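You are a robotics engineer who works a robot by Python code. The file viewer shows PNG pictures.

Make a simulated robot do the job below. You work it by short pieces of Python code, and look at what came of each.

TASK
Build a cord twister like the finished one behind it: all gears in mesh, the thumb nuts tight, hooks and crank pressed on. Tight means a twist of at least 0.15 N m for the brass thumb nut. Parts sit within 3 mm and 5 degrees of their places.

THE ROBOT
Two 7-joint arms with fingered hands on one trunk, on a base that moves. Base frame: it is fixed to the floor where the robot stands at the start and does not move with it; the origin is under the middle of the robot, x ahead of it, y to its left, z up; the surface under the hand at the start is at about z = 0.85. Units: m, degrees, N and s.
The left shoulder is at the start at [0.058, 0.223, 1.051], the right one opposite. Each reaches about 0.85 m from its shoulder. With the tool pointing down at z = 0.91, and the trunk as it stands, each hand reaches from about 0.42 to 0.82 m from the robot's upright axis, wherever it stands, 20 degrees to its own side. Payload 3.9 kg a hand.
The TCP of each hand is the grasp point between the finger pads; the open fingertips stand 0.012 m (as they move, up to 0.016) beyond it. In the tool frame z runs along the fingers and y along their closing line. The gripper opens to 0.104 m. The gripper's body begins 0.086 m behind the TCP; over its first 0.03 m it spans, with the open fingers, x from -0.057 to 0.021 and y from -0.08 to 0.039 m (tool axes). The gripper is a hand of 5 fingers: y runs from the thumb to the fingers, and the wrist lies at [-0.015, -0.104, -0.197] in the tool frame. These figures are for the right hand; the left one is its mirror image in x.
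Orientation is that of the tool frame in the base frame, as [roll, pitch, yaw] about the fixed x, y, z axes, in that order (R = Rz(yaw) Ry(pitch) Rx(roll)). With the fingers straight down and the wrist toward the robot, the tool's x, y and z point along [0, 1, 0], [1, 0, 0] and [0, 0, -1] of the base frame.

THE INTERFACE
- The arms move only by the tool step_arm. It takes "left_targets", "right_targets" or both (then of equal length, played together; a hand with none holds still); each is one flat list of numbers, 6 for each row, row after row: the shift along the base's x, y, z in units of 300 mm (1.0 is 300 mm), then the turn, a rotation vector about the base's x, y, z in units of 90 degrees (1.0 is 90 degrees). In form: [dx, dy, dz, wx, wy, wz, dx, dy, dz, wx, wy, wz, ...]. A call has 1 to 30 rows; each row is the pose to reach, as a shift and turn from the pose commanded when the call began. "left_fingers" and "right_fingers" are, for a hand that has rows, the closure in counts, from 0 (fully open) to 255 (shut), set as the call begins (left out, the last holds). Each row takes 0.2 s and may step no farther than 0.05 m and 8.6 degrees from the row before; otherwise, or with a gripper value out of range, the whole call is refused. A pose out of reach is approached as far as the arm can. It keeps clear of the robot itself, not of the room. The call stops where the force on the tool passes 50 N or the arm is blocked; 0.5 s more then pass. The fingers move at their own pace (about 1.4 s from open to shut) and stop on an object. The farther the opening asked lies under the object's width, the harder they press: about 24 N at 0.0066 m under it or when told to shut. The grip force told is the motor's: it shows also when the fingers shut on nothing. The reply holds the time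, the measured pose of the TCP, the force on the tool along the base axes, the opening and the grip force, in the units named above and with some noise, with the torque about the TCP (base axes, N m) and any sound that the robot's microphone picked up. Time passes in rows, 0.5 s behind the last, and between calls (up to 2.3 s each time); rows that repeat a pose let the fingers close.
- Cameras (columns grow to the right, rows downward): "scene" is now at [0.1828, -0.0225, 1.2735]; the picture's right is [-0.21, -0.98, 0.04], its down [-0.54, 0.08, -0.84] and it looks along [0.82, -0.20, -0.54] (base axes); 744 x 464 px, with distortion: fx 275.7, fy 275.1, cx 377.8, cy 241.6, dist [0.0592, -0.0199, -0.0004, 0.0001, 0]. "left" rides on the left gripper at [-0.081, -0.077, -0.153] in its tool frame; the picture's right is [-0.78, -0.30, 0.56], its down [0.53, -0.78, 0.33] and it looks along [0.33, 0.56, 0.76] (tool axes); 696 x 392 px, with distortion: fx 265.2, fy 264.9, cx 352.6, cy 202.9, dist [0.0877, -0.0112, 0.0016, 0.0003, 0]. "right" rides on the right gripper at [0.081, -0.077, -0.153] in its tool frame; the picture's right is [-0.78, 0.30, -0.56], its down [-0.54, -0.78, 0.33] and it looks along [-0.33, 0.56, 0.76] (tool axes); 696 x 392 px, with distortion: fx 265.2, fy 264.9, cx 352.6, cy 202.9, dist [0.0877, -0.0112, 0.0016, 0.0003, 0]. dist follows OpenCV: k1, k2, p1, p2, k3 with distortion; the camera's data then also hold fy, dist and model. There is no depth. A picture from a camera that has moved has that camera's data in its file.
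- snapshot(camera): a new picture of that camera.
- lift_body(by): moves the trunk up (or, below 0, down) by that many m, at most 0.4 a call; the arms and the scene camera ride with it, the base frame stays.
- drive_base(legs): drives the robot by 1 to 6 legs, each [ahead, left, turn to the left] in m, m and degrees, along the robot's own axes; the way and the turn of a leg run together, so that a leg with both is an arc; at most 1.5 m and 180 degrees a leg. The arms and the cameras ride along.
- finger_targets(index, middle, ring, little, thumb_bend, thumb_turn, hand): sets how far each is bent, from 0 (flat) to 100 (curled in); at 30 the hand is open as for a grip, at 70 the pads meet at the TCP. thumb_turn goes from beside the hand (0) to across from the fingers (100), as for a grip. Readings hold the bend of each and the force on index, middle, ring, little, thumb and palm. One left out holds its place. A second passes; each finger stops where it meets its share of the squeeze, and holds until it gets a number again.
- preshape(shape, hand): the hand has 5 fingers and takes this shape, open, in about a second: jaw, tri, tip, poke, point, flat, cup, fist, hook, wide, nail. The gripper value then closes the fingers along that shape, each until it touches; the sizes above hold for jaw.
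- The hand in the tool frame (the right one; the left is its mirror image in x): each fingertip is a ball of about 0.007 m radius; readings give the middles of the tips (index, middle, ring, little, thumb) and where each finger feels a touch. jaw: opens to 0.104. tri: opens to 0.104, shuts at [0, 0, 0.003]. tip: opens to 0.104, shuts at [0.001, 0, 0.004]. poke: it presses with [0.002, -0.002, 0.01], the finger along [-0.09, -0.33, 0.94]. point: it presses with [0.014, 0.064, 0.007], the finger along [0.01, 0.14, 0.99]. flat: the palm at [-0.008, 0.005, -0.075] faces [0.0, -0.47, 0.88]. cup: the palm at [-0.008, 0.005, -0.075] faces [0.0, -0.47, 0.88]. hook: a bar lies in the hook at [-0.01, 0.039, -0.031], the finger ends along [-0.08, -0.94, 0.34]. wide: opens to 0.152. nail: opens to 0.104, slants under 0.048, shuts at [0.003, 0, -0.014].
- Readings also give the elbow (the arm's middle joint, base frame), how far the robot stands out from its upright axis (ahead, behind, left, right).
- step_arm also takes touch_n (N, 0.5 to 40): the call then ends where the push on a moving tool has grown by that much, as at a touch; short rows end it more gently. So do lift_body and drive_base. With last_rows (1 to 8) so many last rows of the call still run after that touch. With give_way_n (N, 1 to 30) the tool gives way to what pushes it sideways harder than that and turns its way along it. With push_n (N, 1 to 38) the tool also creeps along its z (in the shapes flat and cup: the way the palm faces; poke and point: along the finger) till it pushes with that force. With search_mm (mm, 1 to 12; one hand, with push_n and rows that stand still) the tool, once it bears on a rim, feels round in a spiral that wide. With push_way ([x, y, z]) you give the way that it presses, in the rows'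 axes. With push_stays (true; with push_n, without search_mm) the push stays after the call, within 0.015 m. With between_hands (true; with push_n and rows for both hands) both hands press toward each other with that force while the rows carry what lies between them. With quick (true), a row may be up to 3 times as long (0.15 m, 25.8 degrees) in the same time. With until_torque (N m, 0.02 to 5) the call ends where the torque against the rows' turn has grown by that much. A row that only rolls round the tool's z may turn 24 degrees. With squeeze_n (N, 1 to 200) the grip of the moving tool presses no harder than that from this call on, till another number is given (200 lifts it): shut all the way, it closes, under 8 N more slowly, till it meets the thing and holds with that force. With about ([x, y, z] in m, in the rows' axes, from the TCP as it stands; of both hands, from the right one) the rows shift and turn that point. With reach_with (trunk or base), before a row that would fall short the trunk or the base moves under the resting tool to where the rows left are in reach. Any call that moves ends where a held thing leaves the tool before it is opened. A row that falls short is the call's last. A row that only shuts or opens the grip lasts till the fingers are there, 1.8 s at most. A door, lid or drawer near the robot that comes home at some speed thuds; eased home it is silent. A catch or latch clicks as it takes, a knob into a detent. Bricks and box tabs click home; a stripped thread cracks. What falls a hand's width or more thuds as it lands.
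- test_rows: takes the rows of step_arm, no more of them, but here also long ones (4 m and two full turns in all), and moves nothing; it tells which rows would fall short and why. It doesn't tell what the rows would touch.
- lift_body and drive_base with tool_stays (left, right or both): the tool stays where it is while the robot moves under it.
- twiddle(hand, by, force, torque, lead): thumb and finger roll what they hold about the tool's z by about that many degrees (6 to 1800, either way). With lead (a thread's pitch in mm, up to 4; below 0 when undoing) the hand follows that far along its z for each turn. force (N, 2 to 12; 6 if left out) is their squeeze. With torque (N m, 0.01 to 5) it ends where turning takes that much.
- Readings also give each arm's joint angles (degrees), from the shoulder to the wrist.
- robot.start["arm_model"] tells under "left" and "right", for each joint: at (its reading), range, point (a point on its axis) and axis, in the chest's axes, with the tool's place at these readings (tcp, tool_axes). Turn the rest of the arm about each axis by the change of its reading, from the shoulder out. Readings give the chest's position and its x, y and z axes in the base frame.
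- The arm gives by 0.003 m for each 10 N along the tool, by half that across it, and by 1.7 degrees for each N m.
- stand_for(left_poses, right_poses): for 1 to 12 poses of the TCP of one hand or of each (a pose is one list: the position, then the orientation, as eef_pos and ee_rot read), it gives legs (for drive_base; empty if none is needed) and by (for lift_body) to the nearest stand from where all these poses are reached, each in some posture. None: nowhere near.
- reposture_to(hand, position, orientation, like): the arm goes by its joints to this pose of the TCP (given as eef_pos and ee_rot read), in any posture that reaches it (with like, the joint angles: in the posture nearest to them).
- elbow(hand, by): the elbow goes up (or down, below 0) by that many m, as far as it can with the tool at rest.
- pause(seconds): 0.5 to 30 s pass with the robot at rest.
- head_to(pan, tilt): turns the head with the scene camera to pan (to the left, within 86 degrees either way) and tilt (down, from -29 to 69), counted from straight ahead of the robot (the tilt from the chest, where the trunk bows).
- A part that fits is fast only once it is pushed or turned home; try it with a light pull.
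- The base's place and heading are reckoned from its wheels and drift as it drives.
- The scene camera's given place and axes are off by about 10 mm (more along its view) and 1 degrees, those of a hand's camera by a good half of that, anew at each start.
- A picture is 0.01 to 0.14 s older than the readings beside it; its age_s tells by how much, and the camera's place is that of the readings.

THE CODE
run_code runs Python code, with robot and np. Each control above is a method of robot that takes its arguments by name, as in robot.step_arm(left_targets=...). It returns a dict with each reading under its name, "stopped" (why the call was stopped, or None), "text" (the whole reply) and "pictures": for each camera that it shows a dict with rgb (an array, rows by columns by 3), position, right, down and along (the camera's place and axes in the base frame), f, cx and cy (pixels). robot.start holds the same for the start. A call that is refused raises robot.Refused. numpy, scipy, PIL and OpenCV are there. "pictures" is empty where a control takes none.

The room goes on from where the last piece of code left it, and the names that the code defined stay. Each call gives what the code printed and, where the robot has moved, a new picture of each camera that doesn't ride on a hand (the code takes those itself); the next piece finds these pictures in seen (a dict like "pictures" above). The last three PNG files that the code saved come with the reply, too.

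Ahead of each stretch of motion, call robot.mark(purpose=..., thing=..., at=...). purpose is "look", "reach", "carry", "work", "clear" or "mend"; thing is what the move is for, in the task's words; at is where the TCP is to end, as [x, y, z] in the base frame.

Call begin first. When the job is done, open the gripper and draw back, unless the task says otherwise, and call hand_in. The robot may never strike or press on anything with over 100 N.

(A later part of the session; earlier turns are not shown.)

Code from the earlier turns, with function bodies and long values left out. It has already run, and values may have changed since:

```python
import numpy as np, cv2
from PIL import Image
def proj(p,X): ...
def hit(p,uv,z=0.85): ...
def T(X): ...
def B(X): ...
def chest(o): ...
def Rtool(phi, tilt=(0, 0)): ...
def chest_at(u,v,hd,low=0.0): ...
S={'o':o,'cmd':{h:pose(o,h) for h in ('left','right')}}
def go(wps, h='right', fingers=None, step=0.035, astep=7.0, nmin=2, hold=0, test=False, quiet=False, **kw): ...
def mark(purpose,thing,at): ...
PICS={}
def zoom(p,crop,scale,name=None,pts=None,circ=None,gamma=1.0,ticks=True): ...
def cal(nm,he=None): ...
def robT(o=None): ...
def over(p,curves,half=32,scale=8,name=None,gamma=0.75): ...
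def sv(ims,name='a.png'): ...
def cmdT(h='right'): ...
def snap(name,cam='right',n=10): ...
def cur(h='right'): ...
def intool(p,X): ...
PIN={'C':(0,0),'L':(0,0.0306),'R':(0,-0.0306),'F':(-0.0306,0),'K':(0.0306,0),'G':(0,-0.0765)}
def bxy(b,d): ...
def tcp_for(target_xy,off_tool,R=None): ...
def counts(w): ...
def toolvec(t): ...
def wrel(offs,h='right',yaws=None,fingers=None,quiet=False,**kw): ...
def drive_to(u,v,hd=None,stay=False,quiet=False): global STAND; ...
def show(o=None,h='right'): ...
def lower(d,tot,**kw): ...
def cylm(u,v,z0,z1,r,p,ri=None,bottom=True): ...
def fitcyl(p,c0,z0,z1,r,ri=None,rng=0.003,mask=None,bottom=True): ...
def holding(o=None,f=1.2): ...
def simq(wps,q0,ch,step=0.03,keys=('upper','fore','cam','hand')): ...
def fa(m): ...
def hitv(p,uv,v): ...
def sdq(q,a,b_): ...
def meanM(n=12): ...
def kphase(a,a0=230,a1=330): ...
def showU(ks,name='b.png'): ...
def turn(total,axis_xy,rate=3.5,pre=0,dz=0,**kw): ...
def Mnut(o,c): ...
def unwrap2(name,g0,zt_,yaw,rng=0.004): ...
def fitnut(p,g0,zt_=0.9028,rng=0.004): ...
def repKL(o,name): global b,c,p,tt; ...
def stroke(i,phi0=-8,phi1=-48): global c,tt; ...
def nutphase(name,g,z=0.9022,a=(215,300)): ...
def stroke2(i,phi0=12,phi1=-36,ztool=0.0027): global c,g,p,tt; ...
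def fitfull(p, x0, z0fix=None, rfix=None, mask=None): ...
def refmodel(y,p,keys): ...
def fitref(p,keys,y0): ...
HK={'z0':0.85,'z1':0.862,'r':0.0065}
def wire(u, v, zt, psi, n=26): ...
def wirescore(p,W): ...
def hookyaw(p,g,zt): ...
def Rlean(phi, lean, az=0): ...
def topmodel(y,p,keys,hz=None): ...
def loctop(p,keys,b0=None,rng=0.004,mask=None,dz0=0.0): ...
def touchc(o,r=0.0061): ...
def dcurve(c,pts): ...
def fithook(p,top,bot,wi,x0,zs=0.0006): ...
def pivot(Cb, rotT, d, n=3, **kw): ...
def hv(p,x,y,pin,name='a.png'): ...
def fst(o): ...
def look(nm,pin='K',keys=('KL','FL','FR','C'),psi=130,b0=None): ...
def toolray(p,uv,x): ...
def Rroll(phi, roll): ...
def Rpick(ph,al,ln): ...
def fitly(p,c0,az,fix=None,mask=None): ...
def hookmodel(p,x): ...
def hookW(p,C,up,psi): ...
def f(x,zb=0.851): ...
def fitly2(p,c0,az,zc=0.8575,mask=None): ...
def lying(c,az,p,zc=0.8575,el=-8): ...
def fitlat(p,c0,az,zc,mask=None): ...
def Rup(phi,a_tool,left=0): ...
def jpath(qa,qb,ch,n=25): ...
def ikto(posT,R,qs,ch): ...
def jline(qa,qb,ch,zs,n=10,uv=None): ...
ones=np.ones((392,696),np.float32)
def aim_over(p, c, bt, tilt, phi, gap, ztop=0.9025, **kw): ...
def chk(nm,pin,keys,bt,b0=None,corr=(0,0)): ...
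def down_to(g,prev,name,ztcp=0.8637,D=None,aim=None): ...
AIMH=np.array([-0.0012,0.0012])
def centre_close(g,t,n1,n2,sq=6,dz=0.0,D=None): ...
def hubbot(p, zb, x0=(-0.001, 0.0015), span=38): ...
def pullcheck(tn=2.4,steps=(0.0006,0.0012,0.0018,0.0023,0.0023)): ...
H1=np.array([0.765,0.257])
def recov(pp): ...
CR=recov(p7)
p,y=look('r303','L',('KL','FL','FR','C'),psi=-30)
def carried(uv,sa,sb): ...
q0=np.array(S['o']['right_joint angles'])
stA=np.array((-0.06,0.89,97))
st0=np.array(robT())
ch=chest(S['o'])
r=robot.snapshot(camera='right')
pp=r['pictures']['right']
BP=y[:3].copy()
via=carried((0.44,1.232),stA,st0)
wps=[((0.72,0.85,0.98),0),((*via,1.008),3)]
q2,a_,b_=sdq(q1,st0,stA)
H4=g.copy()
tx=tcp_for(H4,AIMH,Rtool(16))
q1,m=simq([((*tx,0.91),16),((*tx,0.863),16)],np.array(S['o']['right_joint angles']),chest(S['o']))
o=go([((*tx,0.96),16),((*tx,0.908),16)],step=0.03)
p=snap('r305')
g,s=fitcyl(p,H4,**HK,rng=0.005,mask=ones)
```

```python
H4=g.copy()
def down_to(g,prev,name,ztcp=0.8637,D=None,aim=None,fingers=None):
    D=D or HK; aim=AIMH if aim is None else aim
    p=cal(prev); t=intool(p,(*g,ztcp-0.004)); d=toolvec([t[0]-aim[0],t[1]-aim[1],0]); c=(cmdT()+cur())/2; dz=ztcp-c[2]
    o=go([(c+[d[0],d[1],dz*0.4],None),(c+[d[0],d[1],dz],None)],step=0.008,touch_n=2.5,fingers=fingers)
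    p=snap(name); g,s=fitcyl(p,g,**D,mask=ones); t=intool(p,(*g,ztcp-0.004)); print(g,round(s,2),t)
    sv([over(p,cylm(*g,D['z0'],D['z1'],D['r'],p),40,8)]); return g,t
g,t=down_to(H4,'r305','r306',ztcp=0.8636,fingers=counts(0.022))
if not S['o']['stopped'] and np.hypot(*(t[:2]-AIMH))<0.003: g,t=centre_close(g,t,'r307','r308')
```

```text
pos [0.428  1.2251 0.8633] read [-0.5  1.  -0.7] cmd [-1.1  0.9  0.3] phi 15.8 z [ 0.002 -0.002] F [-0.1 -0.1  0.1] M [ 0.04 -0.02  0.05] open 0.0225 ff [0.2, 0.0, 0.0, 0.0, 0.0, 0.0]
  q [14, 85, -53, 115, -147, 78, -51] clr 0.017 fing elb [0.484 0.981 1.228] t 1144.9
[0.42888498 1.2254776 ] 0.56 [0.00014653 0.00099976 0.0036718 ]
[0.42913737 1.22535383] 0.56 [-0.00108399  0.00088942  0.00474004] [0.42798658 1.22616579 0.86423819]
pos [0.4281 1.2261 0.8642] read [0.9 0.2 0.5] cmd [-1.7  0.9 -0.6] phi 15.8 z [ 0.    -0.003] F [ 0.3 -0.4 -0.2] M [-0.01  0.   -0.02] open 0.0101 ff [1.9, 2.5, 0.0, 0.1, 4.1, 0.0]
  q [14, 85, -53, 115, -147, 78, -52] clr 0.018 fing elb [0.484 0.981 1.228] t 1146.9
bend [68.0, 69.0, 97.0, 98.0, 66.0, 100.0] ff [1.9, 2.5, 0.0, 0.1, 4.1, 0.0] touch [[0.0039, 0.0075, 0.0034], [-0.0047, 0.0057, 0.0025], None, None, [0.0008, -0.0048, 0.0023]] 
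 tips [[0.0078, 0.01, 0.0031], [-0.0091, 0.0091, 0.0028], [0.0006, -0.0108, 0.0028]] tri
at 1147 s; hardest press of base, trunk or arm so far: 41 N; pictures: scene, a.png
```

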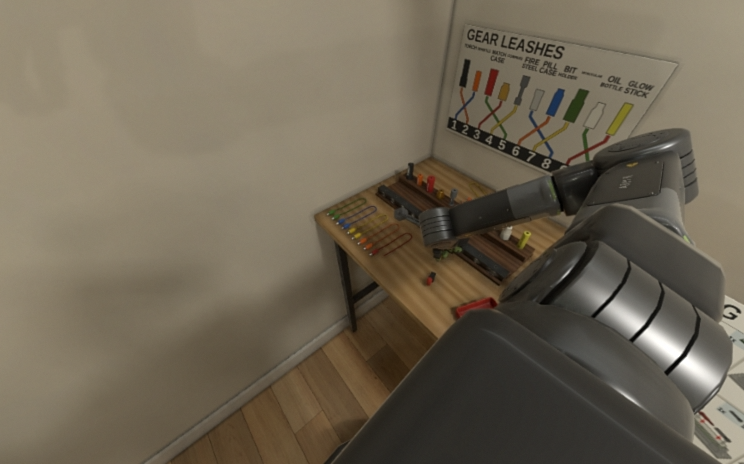

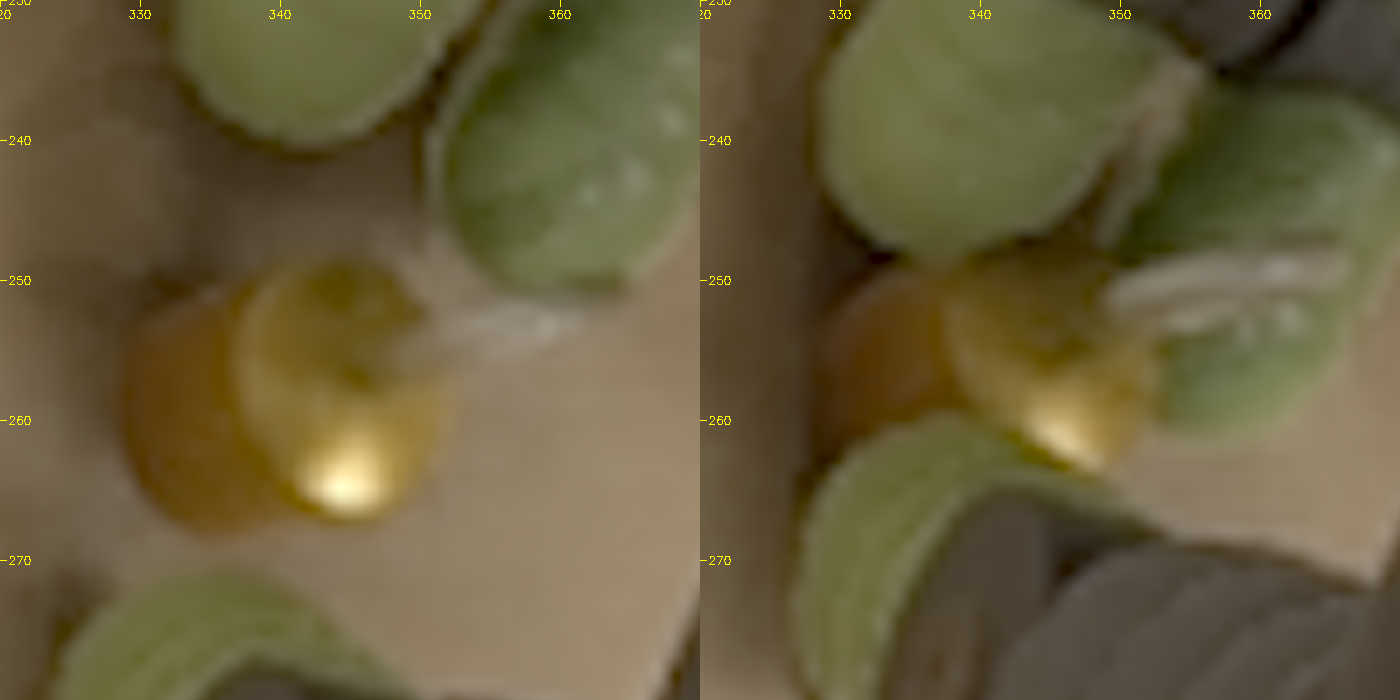

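```python
Rp=bxy(BP,PIN['R']); mark('carry','hook',(*Rp,0.906)); stB=np.array((0.035,0.48,80)); st0=np.array(robT()); q0=np.array(S['o']['right_joint angles']); ch=chest(S['o'])
c=cmdT()
best_=None
for via,phi in [((0.60,1.12,1.01),12),((0.62,1.14,1.01),12),((0.61,1.18,1.01),12),((0.60,1.20,1.01),12)]:
    wps=[(c+[0,0,0.008],16),(c+[0,0,0.06],16),(c+[0.02,-0.005,0.12],15),(via,phi)]
    q4,m=simq(wps,q0,ch); q5,a_,b_=sdq(q4,st0,stB); q6,m2=simq([((*Rp,0.97),-5),((*Rp,0.906),-5)],q5,chest_at(*stB)); print(via,fa(m),a_,b_,'\n   R',q6.round(0),fa(m2))
```

```text
(0.6, 1.12, 1.01) 0.062h e0.000 j5:18 q6:41 dq7 up75 fo84 ha62 ca165 fi27 wa262 worst (0.038, 'hand')  tcp [0.732 0.517 1.002] phi -5  
   R [  15.   99.  -55.   99. -131.   57.  -65.] 0.089f e0.000 j2:23 q6:44 dq7 up128 fo89 ha102 ca146 fi98 wa128
(0.62, 1.14, 1.01) 0.062h e0.000 j5:18 q6:41 dq6 up75 fo83 ha62 ca181 fi26 wa242 worst (0.046, 'fing')  tcp [0.757 0.53  1.002] phi -5  
   R [  16.   99.  -56.   99. -132.   57.  -65.] 0.089f e0.000 j2:26 q6:44 dq6 up128 fo89 ha102 ca146 fi111 wa112
(0.61, 1.18, 1.01) 0.062h e0.000 j5:18 q6:48 dq5 up75 fo83 ha62 ca181 fi26 wa252 worst (0.046, 'fing')  tcp [0.758 0.571 1.002] phi -5  
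   R [  17.   99.  -57.   99. -132.   58.  -65.] 0.089f e0.000 j2:31 q6:52 dq5 up128 fo89 ha102 ca147 fi123 wa113
(0.6, 1.2, 1.01) 0.062h e0.000 j5:18 q6:52 dq5 up75 fo84 ha62 ca182 fi27 wa262 worst (0.045, 'fing')  tcp [0.755 0.593 1.002] phi -5  
   R [  17.   99.  -57.   99. -132.   58.  -65.] 0.089f e0.000 j5:32 q6:55 dq4 up128 fo89 ha102 ca146 fi123 wa117
at 1147 s; hardest press of base, trunk or arm so far: 41 N; pictures: none, as the robot has not moved
```

```python
via=(0.585,1.225,1.01); wps=[(c+[0,0,0.008],16),(c+[0,0,0.06],16),(c+[0.02,0,0.12],15),(via,12)]
q4,m=simq(wps,q0,ch); q5,a_,b_=sdq(q4,st0,stB); print(fa(m),a_,b_)
o=go(wps[:2],step=0.02); fst(o); p=snap('r309')
if holding():
    o=go(wps[2:],step=0.04); p=snap('r310')
    o=drive_to(*stB); fst(o)
    p=snap('r311'); y,s,c2=loctop(p,['KL','FL','FR','KR','C','K','L'],rng=0.012); print(y.round(4),s); zoom(p,(180,150,490,392),4,'b.png',gamma=0.6,circ=[proj(p,B(c)) for c in c2])
    sv([zoom(cal('r309'),(320,230,370,280),14,gamma=0.5),zoom(p,(320,230,370,280),14,gamma=0.5)])
```

```text
0.062h e0.000 j5:18 q6:58 dq5 up75 fo83 ha62 ca181 fi26 wa265 worst (0.045, 'fing')  tcp [0.747 0.621 1.002] phi -5 
pos [0.4267 1.2248 0.9245] read [-1.2 -0.4 -0.1] cmd [-0.4  2.2 -0.9] phi 15.7 z [ 0.001 -0.002] F [ 0.7 -0.5  1.3] M [ 0.01 -0.01 -0.01] open 0.0087 ff [2.3, 3.1, 0.0, 0.1, 4.6, 0.0]
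  q [17, 93, -49, 122, -140, 81, -54] clr 0.044 fing elb [0.488 0.971 1.272] t 1148.3
bend [68.0, 69.0, 100.0, 100.0, 66.0, 100.0] ff [2.3, 3.1, 0.0, 0.1, 4.6, 0.0] touch [[0.0047, 0.0064, 0.0033], [-0.0053, 0.0047, 0.0026], None, None, [0.001, -0.0054, 0.0039]] 
 tips [[0.0078, 0.01, 0.0031], [-0.0091, 0.008, 0.0035], [0.0006, -0.0108, 0.0028]] tri
pos [0.5869 1.2245 1.0079] read [-0.3  1.   0.4] cmd [-1.9  0.5  2.1] phi 12.2 z [0.001 0.003] F [ 0.   0.1 -0.5] M [0.02 0.01 0.03] open 0.0074 ff [1.5, 2.4, 0.0, 0.0, 2.9, 0.1]
  q [22, 111, -54, 103, -119, 58, -76] clr 0.053 fing elb [0.476 0.929 1.364] t 1150.7
robot [ 0.036  0.483 79.9  ] took 3.2
pos [0.7539 0.6213 1.0095] read [-0.5  1.7 -1.3] cmd [-0.2  0.6 -0.4] phi -4.5 z [0.001 0.003] F [-0.   0.4 -0.7] M [-0.01 -0.03 -0.01] open 0.0071 ff [1.6, 1.8, 0.0, 0.1, 2.6, 0.0]
  q [22, 111, -54, 103, -119, 58, -76] clr 0.11 wall elb [0.564 0.37  1.366] t 1153.9
bend [68.0, 69.0, 100.0, 100.0, 66.0, 100.0] ff [1.6, 1.8, 0.0, 0.1, 2.6, 0.0] touch [[0.005, 0.006, 0.0038], [-0.0046, 0.0054, 0.0028], None, None, [0.0004, -0.0042, 0.0029]] 
 tips [[0.0093, 0.0103, 0.0037], [-0.009, 0.0088, 0.0025], [-0.0012, -0.0122, 0.0034]] tri
[ 0.7375  0.665  -1.874  -0.0001] 0.5513914043133132
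at 1154 s; hardest press of base, trunk or arm so far: 41 N; pictures: scene, b.png, a.png
```

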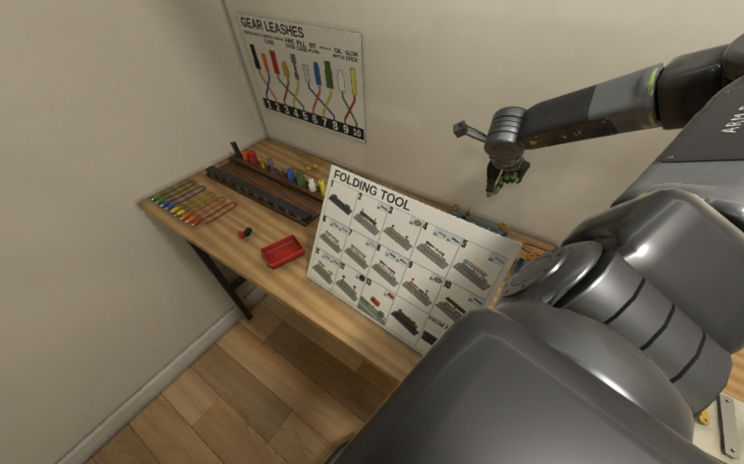

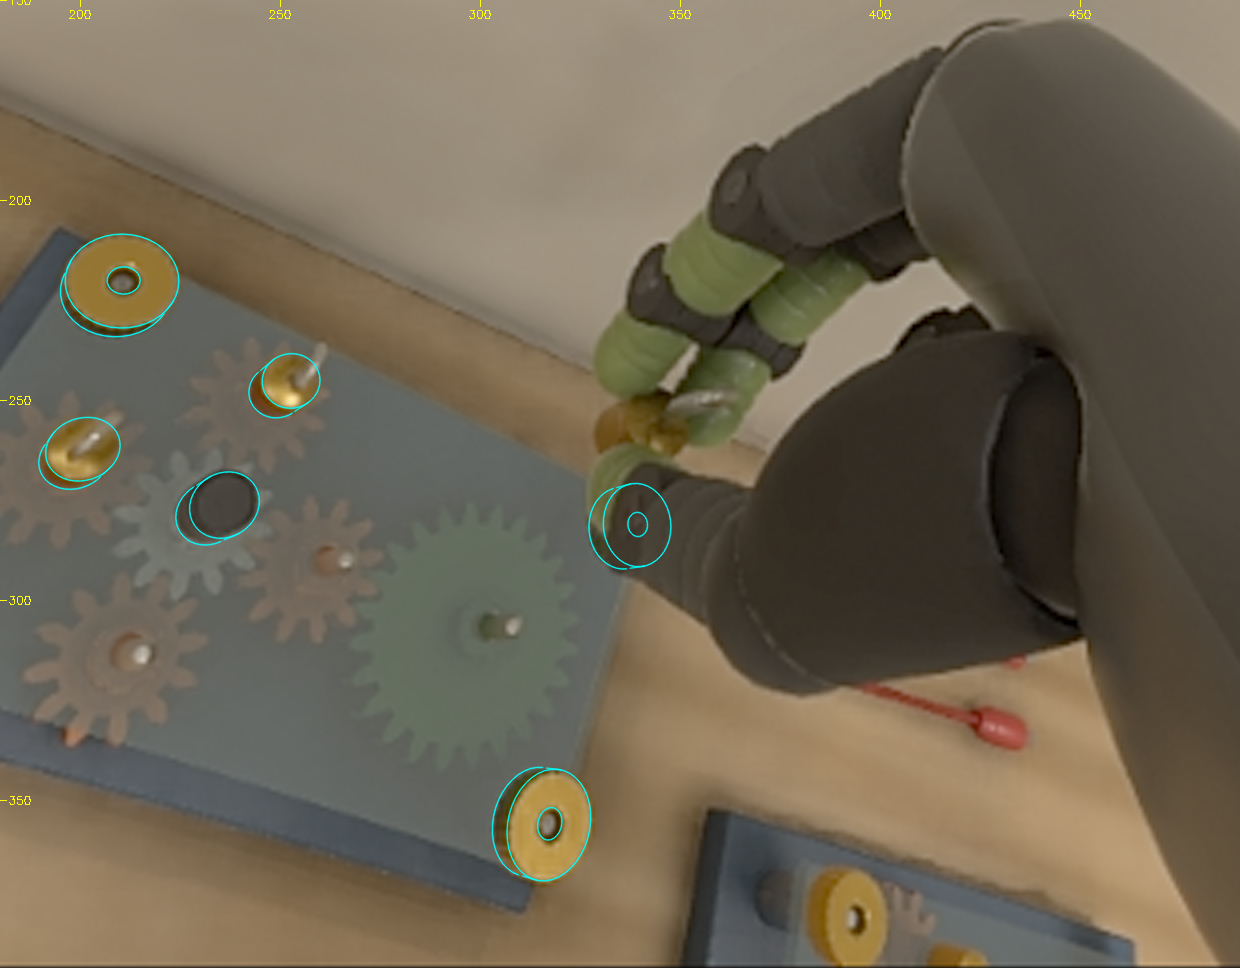

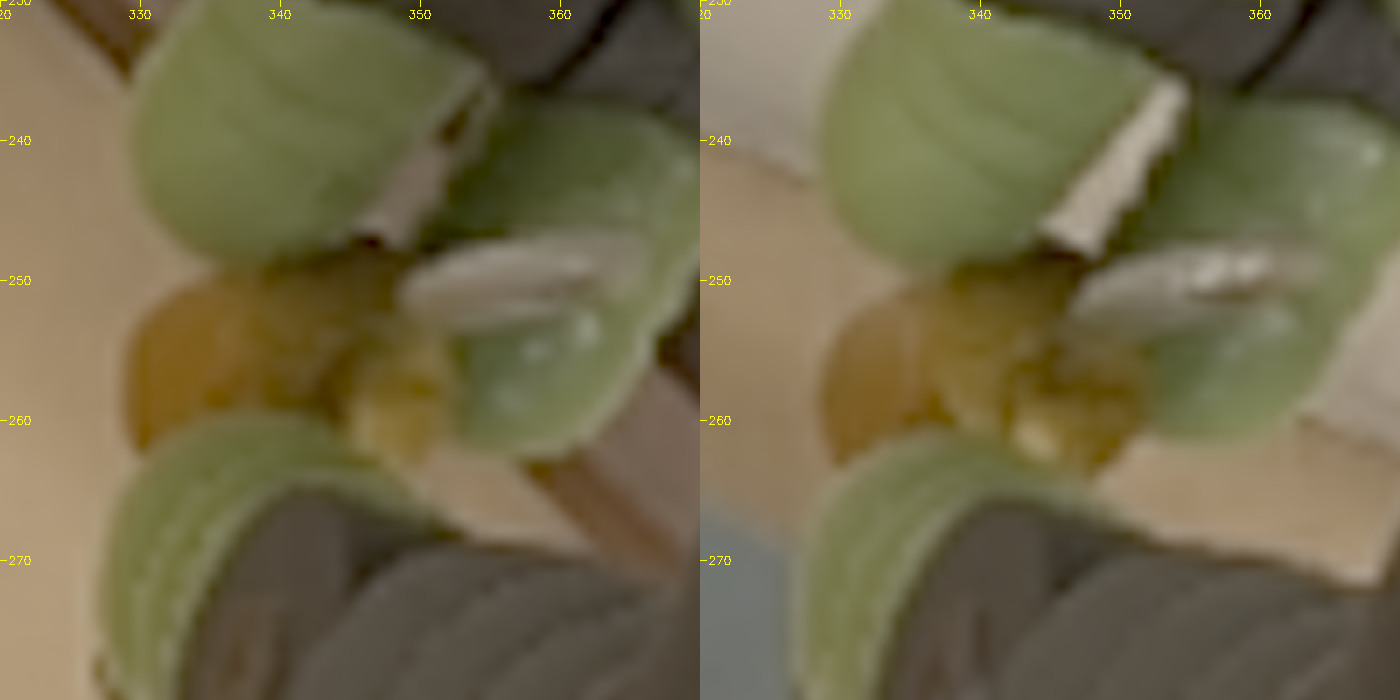

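```python
BP=y[:3].copy(); Rp=bxy(BP,PIN['R']); tx=tcp_for(Rp,(-0.0007,0.0019),Rtool(-5))
o=go([((*tx,0.965),-5),((*tx,0.930),-5)],step=0.025); fst(o)
p=snap('r312'); y,s,c2=loctop(p,['KL','FL','FR','C','K','L'],rng=0.004); print(y.round(4),s); zoom(p,(220,170,470,392),5,'b.png',gamma=0.6,circ=[proj(p,B(c)) for c in c2])
print(hubbot(cal('r307'),0.0142),hubbot(p,0.0142)); c=bxy(y,PIN['R']); print(intool(p,(*c,0.9025+y[3])),proj(p,B((*c,0.9025+y[3]))))
sv([zoom(cal('r307'),(315,230,370,280),12,gamma=0.5),zoom(p,(315,230,370,280),12,gamma=0.5)])
```

```text
pos [0.7354 0.6364 0.9298] read [-0.9  0.5  0.7] cmd [-0.8 -0.8  0.2] phi -5.0 z [0.001 0.003] F [0.7 0.3 0.5] M [-0.02 -0.01 -0.01] open 0.0072 ff [2.1, 1.8, 0.1, 0.1, 2.9, 0.0]
  q [18, 101, -55, 101, -130, 60, -66] clr 0.094 fore elb [0.582 0.394 1.311] t 1156.2
bend [68.0, 69.0, 100.0, 100.0, 67.0, 100.0] ff [2.1, 1.8, 0.1, 0.1, 2.9, 0.0] touch [[0.0049, 0.0064, 0.0042], [-0.0059, 0.0039, 0.0034], None, None, [0.0001, -0.0059, 0.0025]] 
 tips [[0.008, 0.0099, 0.0042], [-0.0092, 0.0078, 0.0032], [0.0016, -0.0113, 0.0035]] tri
[ 0.7386  0.6657 -1.9506 -0.0006] 0.5988982465982587
(array([-0.001392 ,  0.0007095,  0.0142   ]), 0.14805153012275696) (array([-0.00121987,  0.00158697,  0.0142    ]), 0.11613266915082932)
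[-0.00090322  0.00215991  0.02781875] [[327.09977451 260.88610123]]
at 1156 s; hardest press of base, trunk or arm so far: 41 N; pictures: scene, b.png, a.png
```

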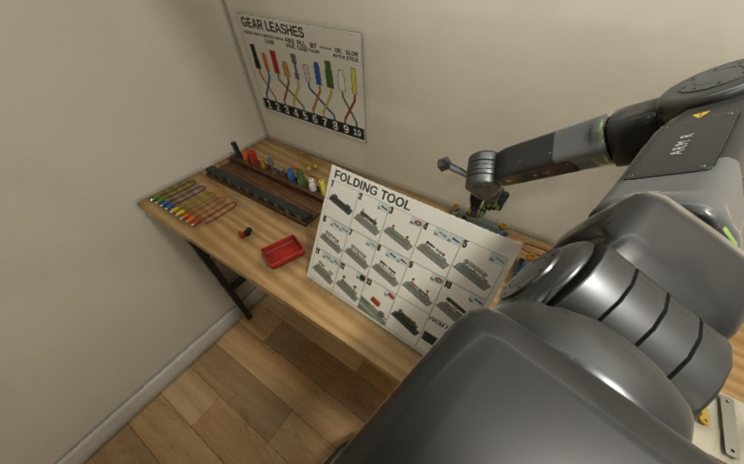

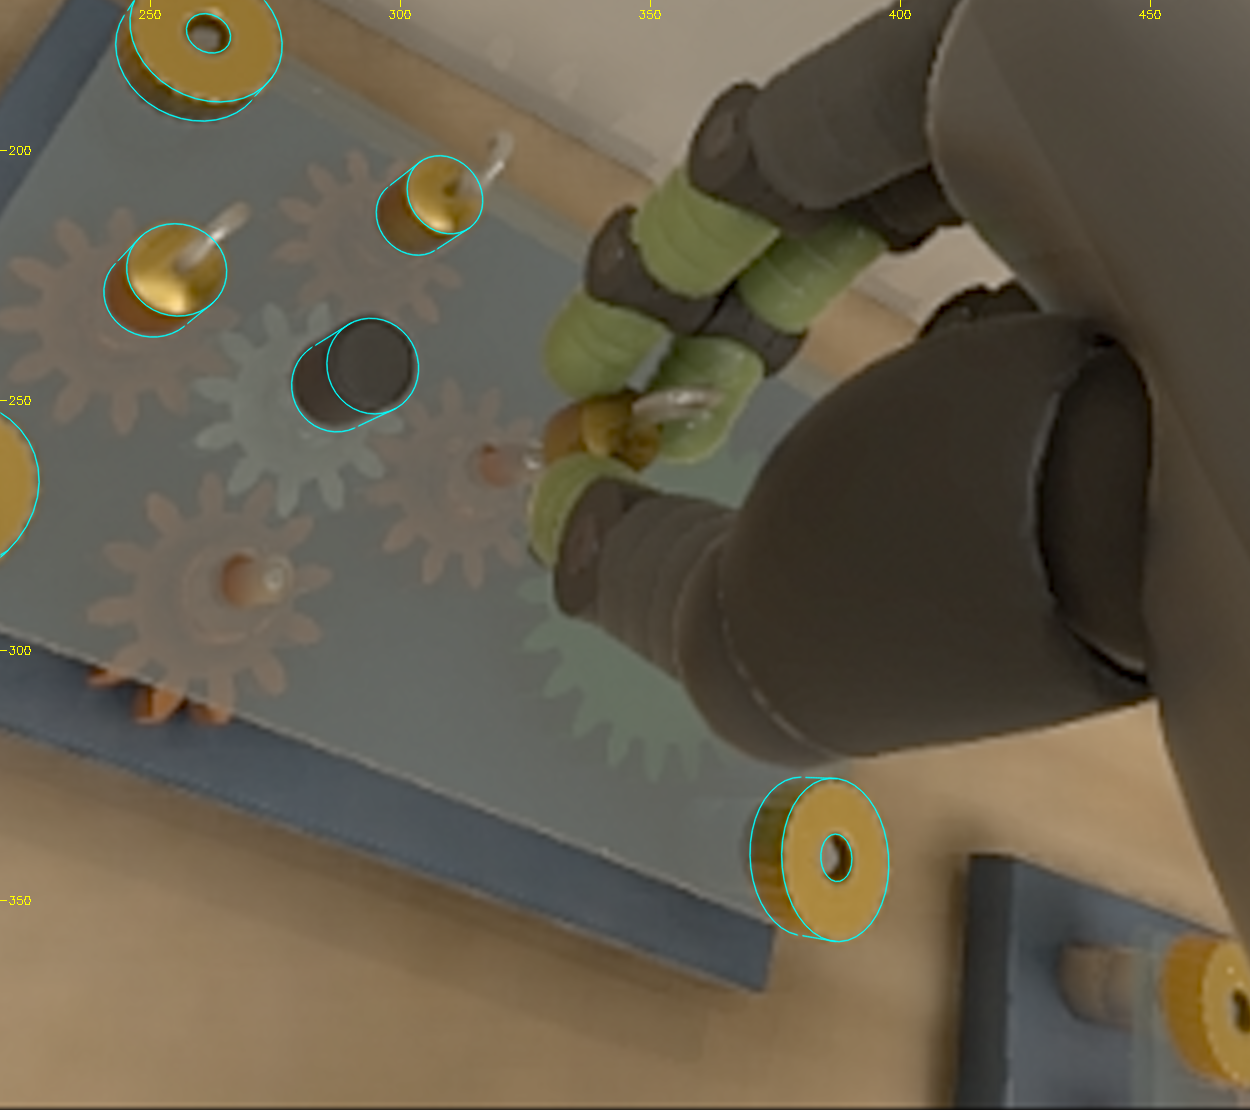

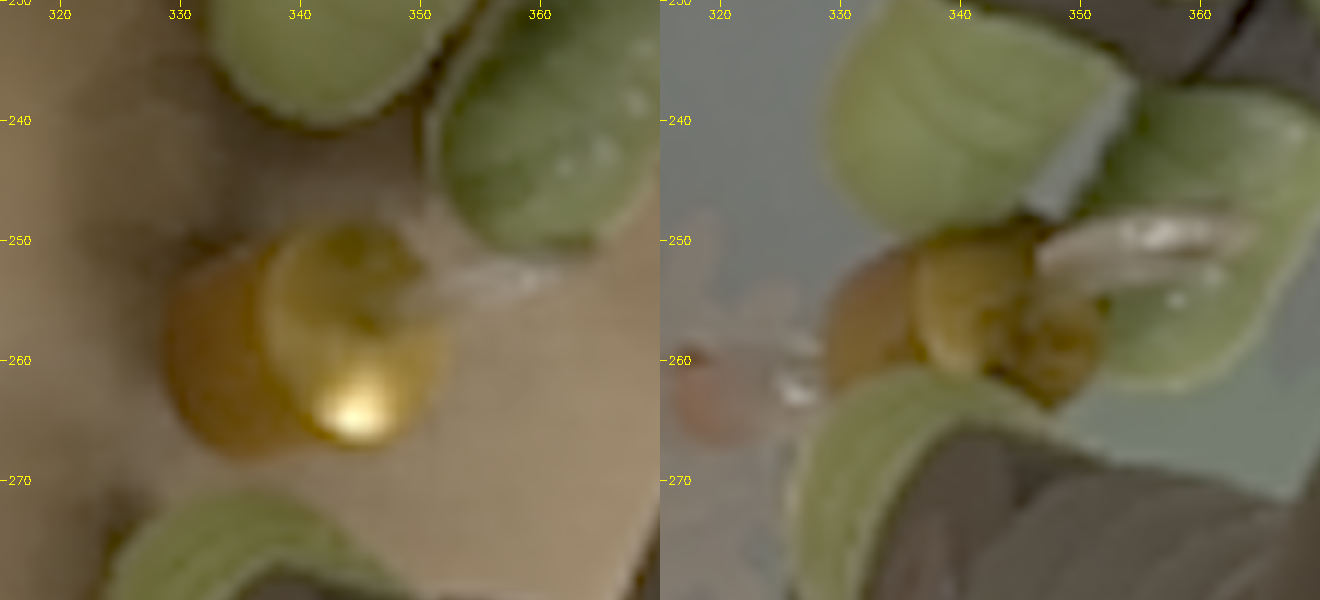

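```python
BP=y[:3].copy(); bt=np.array([-0.0012,0.0016,0.0142]); corr=np.array([0.0001,0.0003]); c=bxy(y,PIN['R'])+corr
o=aim_over(p,c,bt,(2.5,0.8),-5,0.003,ztop=0.9025+y[3],touch_n=2)
p,y,d=chk('r313','R',('KL','FL','FR','C','K','L'),bt,corr=corr); print(hubbot(p,0.0142))
```

```text
pos [0.7367 0.6357 0.9188] read [-0.5  0.7  0.4] cmd [-1.2  0.2  0.4] phi -4.9 z [0.018 0.035] F [-0.3 -0.5 -0.7] M [0.   0.   0.03] open 0.0078 ff [3.0, 2.8, 0.0, 0.0, 4.4, 0.0]
  q [18, 100, -57, 102, -134, 57, -62] clr 0.09 fore elb [0.582 0.395 1.308] t 1157.5
[ 0.738   0.6656 -1.8042 -0.0014] 0.6 shaft - hub bottom (mm) [-1.24  0.64 -3.58]
(array([-0.00132135,  0.00210708,  0.0142    ]), 0.10742548853158951)
at 1158 s; hardest press of base, trunk or arm so far: 41 N; pictures: scene, a.png, b.png
```

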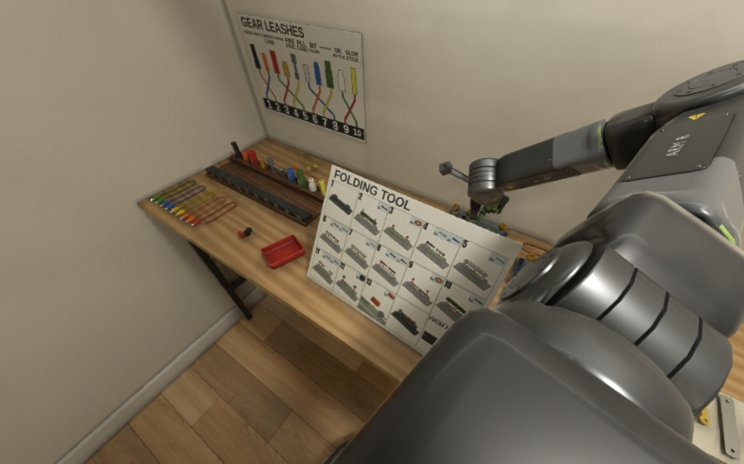

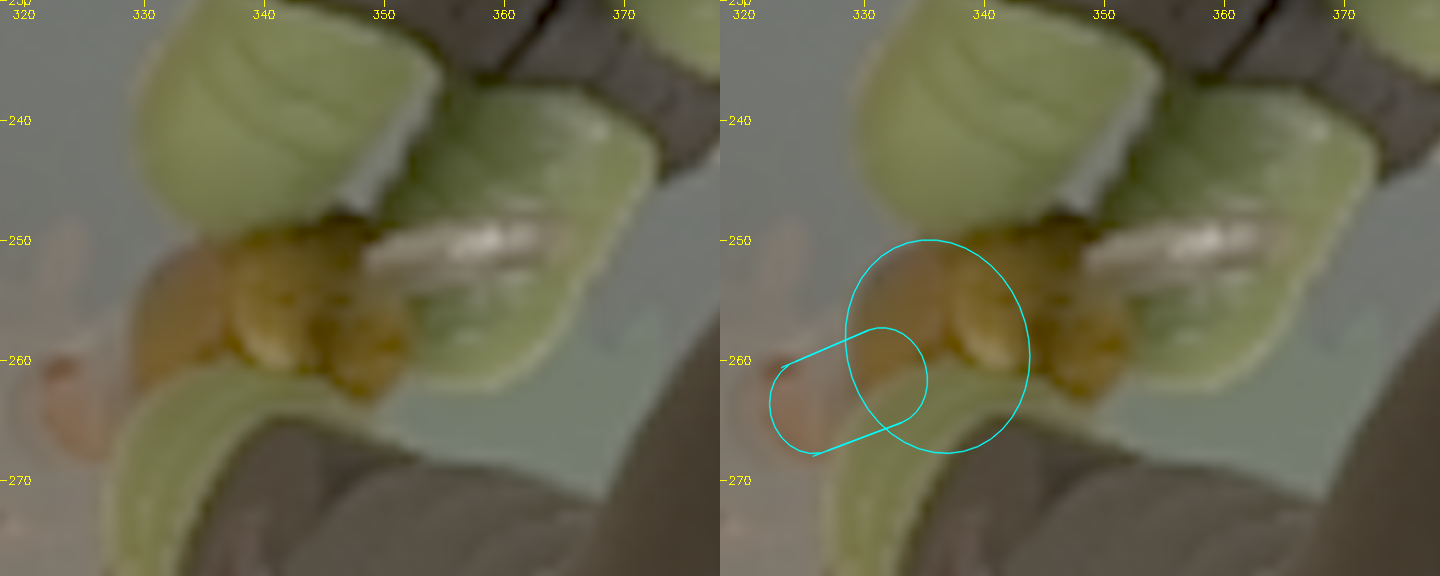

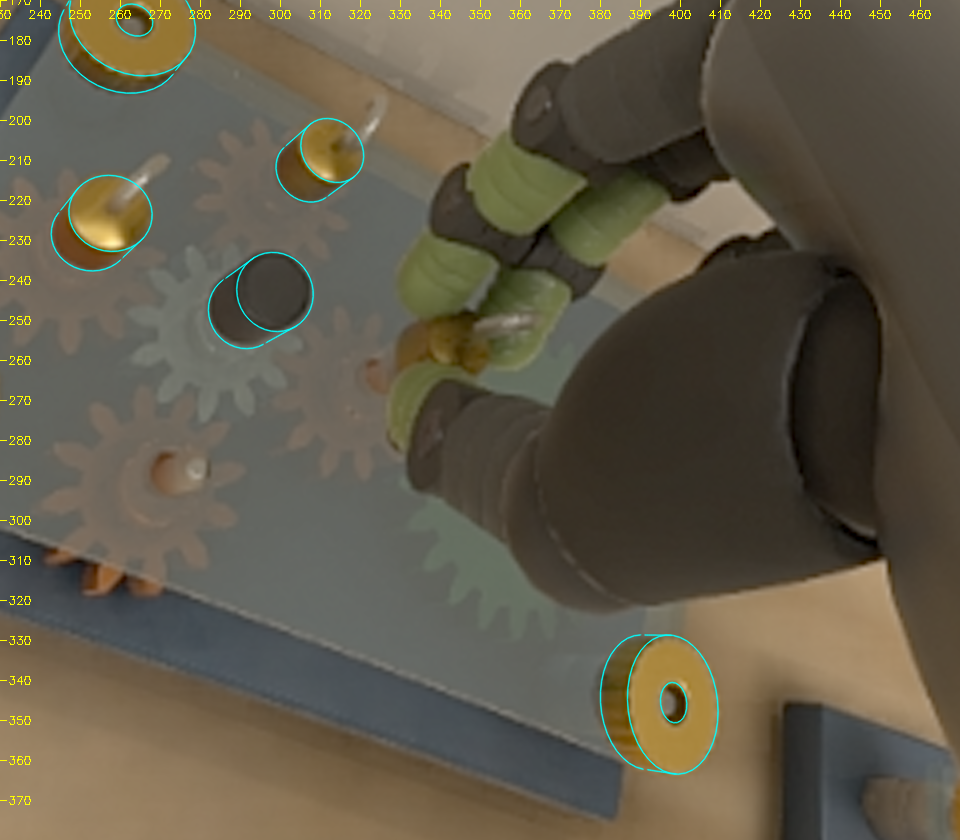

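```python
mark('work','hook',(*cur()[:2],0.906))
o=lower((-0.0013,0.0007),0.015,touch_n=2.2); fst(o)
p,y,d=chk('r314','R',('KL','FL','FR','C','K','L'),bt,corr=corr); print(hubbot(p,0.0142))
```

```text
pos [0.7349 0.6364 0.9062] read [-0.5 -0.2  0.8] cmd [-0.2 -0.1  0.3] phi -4.9 z [0.018 0.036] F [-0.2  0.7  0.4] M [-0.01 -0.01 -0.02] open 0.0079 ff [3.1, 2.8, 0.0, 0.1, 4.3, 0.0]
  q [17, 99, -58, 101, -135, 57, -61] clr 0.087 fore elb [0.584 0.397 1.299] t 1160.3
  STOPPED: stopped in row 11 (right hand): the force on the tool changed by as much as was asked; the commanded pose now 
  SOUND snap
bend [69.0, 69.0, 100.0, 100.0, 67.0, 100.0] ff [3.1, 2.8, 0.0, 0.1, 4.3, 0.0] touch [[0.0044, 0.0054, 0.0032], [-0.0049, 0.0048, 0.0035], None, None, [0.001, -0.0052, 0.0027]] 
 tips [[0.0083, 0.0086, 0.0027], [-0.0084, 0.0094, 0.0026], [0.0002, -0.0104, 0.0029]] tri
[ 0.7377  0.6656 -1.7249 -0.0011] 0.55 shaft - hub bottom (mm) [ 0.28 -0.02  9.44]
(array([-0.00143536,  0.00237484,  0.0142    ]), 0.1393815129995346)
at 1160 s; hardest press of base, trunk or arm so far: 41 N; pictures: scene, a.png, b.png
```

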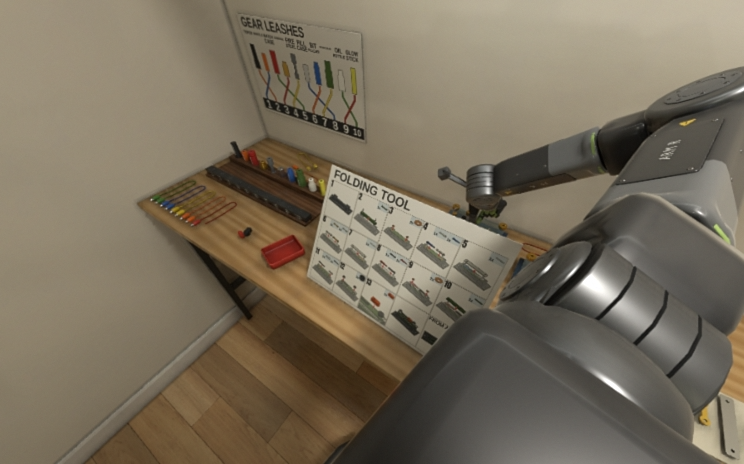

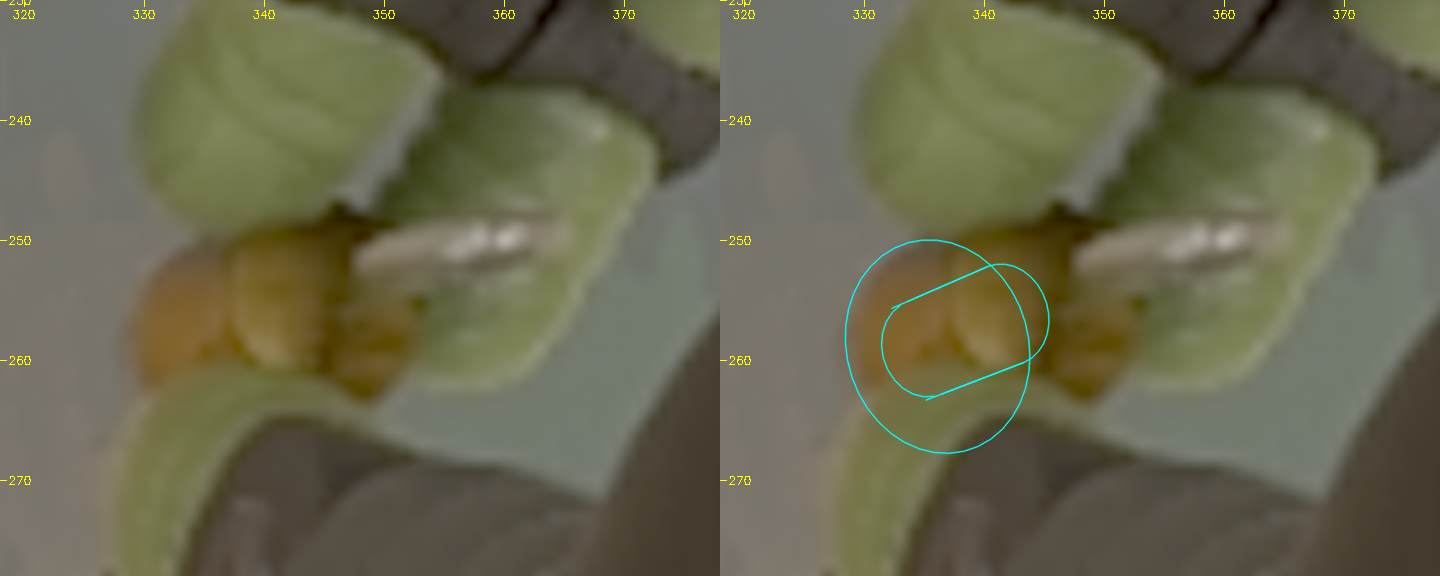

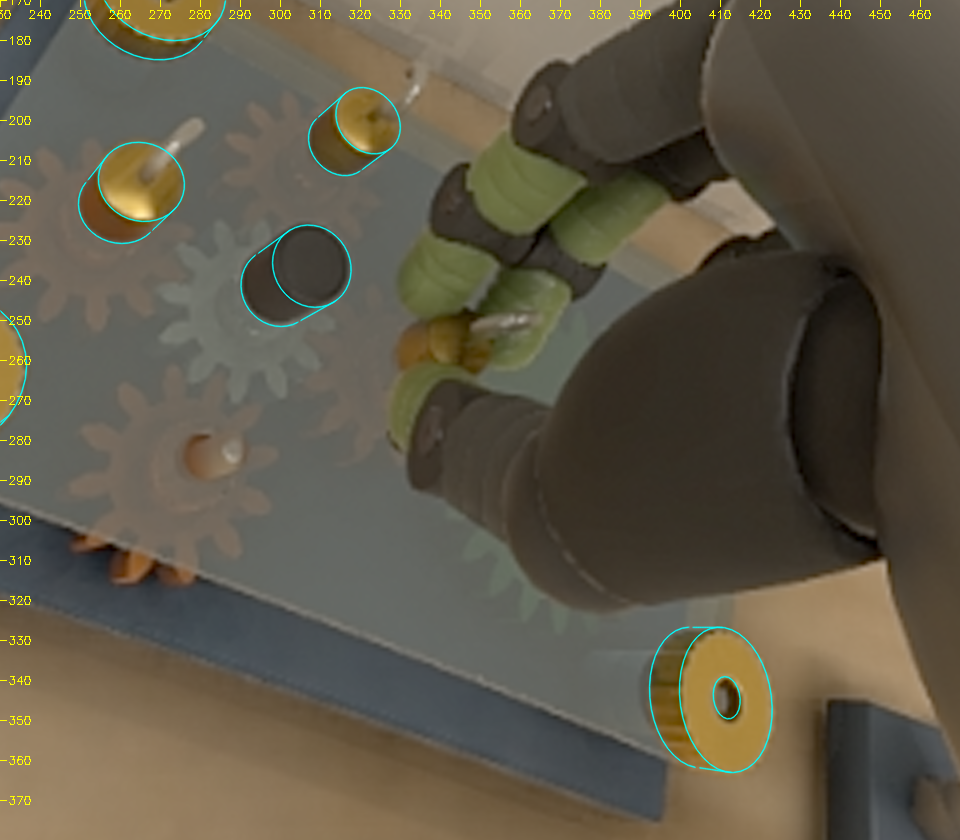

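```python
o=pullcheck(3.0,(0.0006,0.0012,0.0018,0.0024,0.0029,0.0033,0.0033)); fst(o)
p,y,d=chk('r315','R',('KL','FL','FR','C','K','L'),bt,corr=corr); print(hubbot(p,0.0142))
```

```text
pos [0.7349 0.6357 0.9079] read [-1.   0.5  0.5] cmd [-0.3  0.2  0.2] phi -4.9 z [0.018 0.037] F [-0.2 -0.1 -0.5] M [-0.01  0.02 -0.01] open 0.0078 ff [2.6, 2.7, 0.0, 0.0, 4.0, 0.0]
  q [17, 99, -58, 101, -135, 57, -60] clr 0.087 fore elb [0.583 0.397 1.301] t 1162.0
  STOPPED: stopped in row 6 (right hand): the force on the tool changed by as much as was asked; the commanded pose now l
F [-0.2 -0.1 -0.5] change [-0.  -0.8 -0.9] rose 1.7 mm
bend [69.0, 69.0, 100.0, 100.0, 67.0, 100.0] ff [2.6, 2.7, 0.0, 0.0, 4.0, 0.0] touch [[0.0059, 0.006, 0.0027], [-0.0047, 0.0053, 0.0036], None, None, [0.0008, -0.0045, 0.0035]] 
 tips [[0.009, 0.0091, 0.003], [-0.0087, 0.0086, 0.0039], [0.0002, -0.0109, 0.0014]] tri
[ 0.7377  0.6656 -1.7768 -0.0016] 0.56 shaft - hub bottom (mm) [0.16 0.62 7.25]
(array([-0.00075117,  0.00166636,  0.0142    ]), 0.154985249042511)
at 1162 s; hardest press of base, trunk or arm so far: 41 N; pictures: scene, a.png, b.png
```

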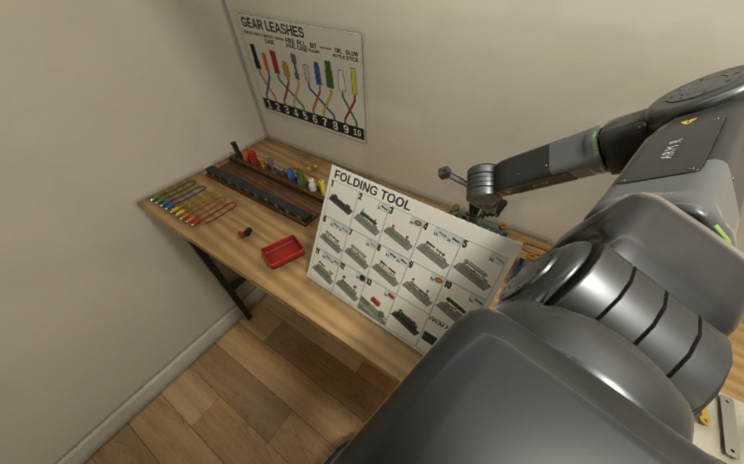

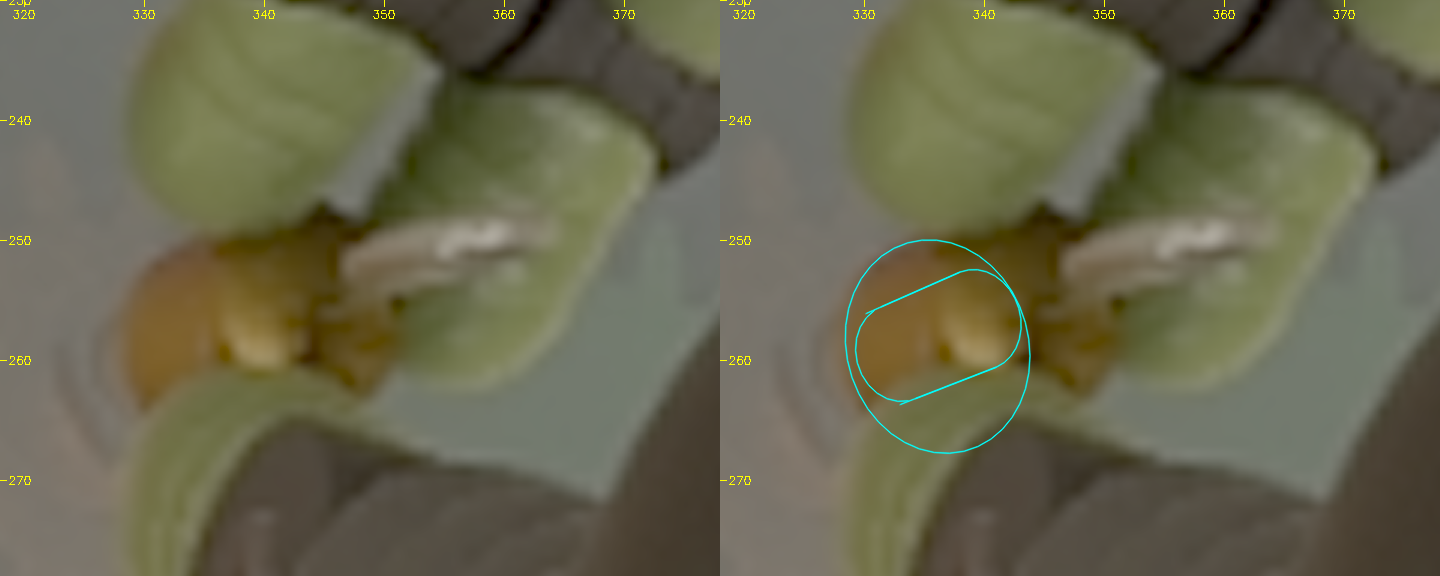

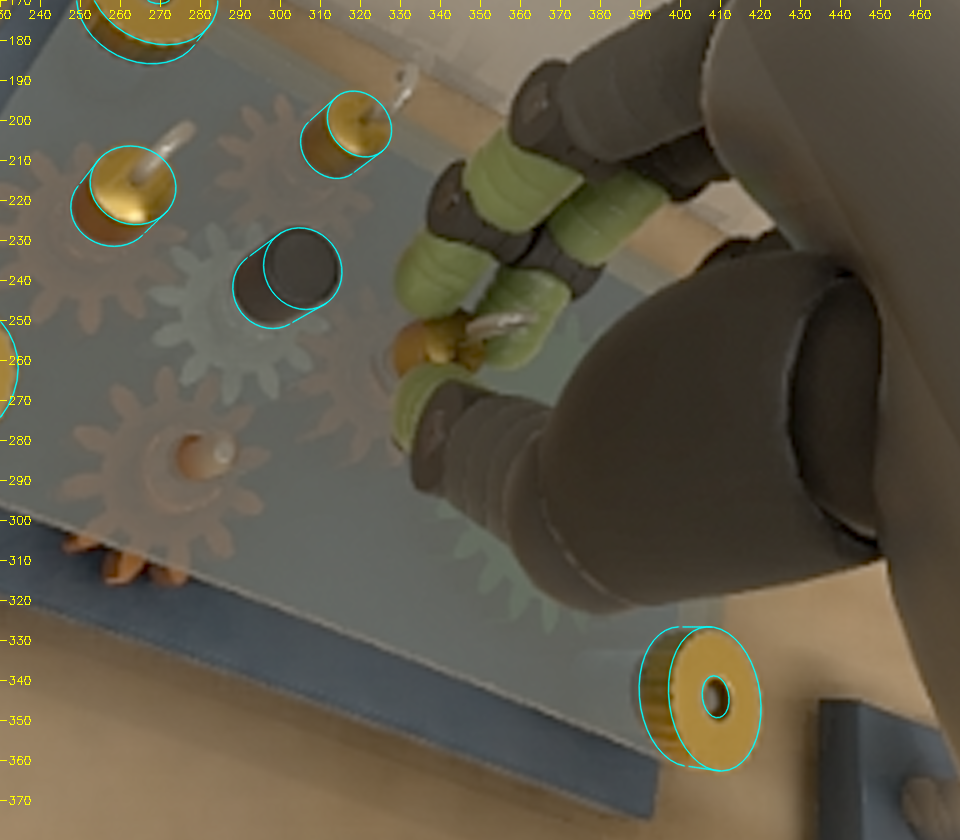

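```python
BP=y[:3].copy(); c=cmdT(); mark('clear','hook',c+[0,0,0.043])
o=wrel([(0,0,-0.0006),(0,0,-0.001),(0,0,-0.001)],fingers=212,squeeze_n=6); fst(o)
if max(o['right_finger forces'])<0.6:
    c=cmdT(); o=go([(c+[0,0,0.02],None),(c+[0.001,-0.002,0.045],-5)],step=0.012)
    p,y=look('r316','R',('KL','FL','FR','C','K','L'),psi=-45)
q0=np.array(S['o']['right_joint angles']); ch=chest(S['o'])
wps=[((0.745,0.50,0.985),-15),((0.755,0.34,0.985),-25),((0.752,0.262,0.955),-28)]
q1,m=simq(wps,q0,ch); print(q1.round(0),fa(m))
for ph in (-20,-28): q2,m=simq([((*H1,0.91),ph),((*H1,0.863),ph)],q1,ch); print(ph,q2.round(0),fa(m))
```

```text
pos [0.7352 0.6374 0.9071] read [-0.5 -0.1  1. ] cmd [-0.6 -1.5 -0.1] phi -4.9 z [0.017 0.037] F [ 0.3 -1.1 -0.5] M [-0.01  0.02  0.01] open 0.0183 ff [0.0, 0.0, 0.0, 0.0, 0.0, 0.0]
  q [17, 99, -57, 101, -135, 57, -61] clr 0.087 fore elb [0.584 0.398 1.299] t 1163.7
bend [64.0, 63.0, 95.0, 96.0, 63.0, 100.0] ff [0.0, 0.0, 0.0, 0.0, 0.0, 0.0] touch None 
 tips [[0.009, 0.0148, 0.0029], [-0.0091, 0.0158, 0.004], [0.0003, -0.0157, 0.0025]] tri
pos [0.7359 0.6354 0.9524] read [-0.6  2.3  0.4] cmd [-0.4 -1.6 -0.4] phi -4.9 z [0.001 0.008] F [-0.  -0.4  0.4] M [0.02 0.01 0.  ] open 0.0183 ff [0.0, 0.0, 0.1, 0.1, 0.1, 0.1]
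  q [18, 104, -54, 103, -127, 59, -67] clr 0.099 fore elb [0.577 0.389 1.329] t 1165.3
[ 0.7376  0.666  -1.8504 -0.0004] 0.61 [0.7366 0.6356] in tool [-0.0001  0.0006  0.0503]
[  37.  129. -115.  100. -139.   22.  -48.] 0.082h e0.000 j2:16 q6:21 dq5 up154 fo102 ha82 ca148 fi44 wa70
-20 [  62.  122. -135.   88. -156.   21.  -45.] 0.029h e0.000 j5:7 q6:18 dq7 up183 fo83 ha29 ca69 fi31 wa69
-28 [  56.  118. -133.   88. -149.   24.  -40.] 0.026h e0.000 j3:14 q6:21 dq5 up178 fo81 ha26 ca69 fi29 wa57
at 1165 s; hardest press of base, trunk or arm so far: 41 N; pictures: scene, a.png, b.png
```

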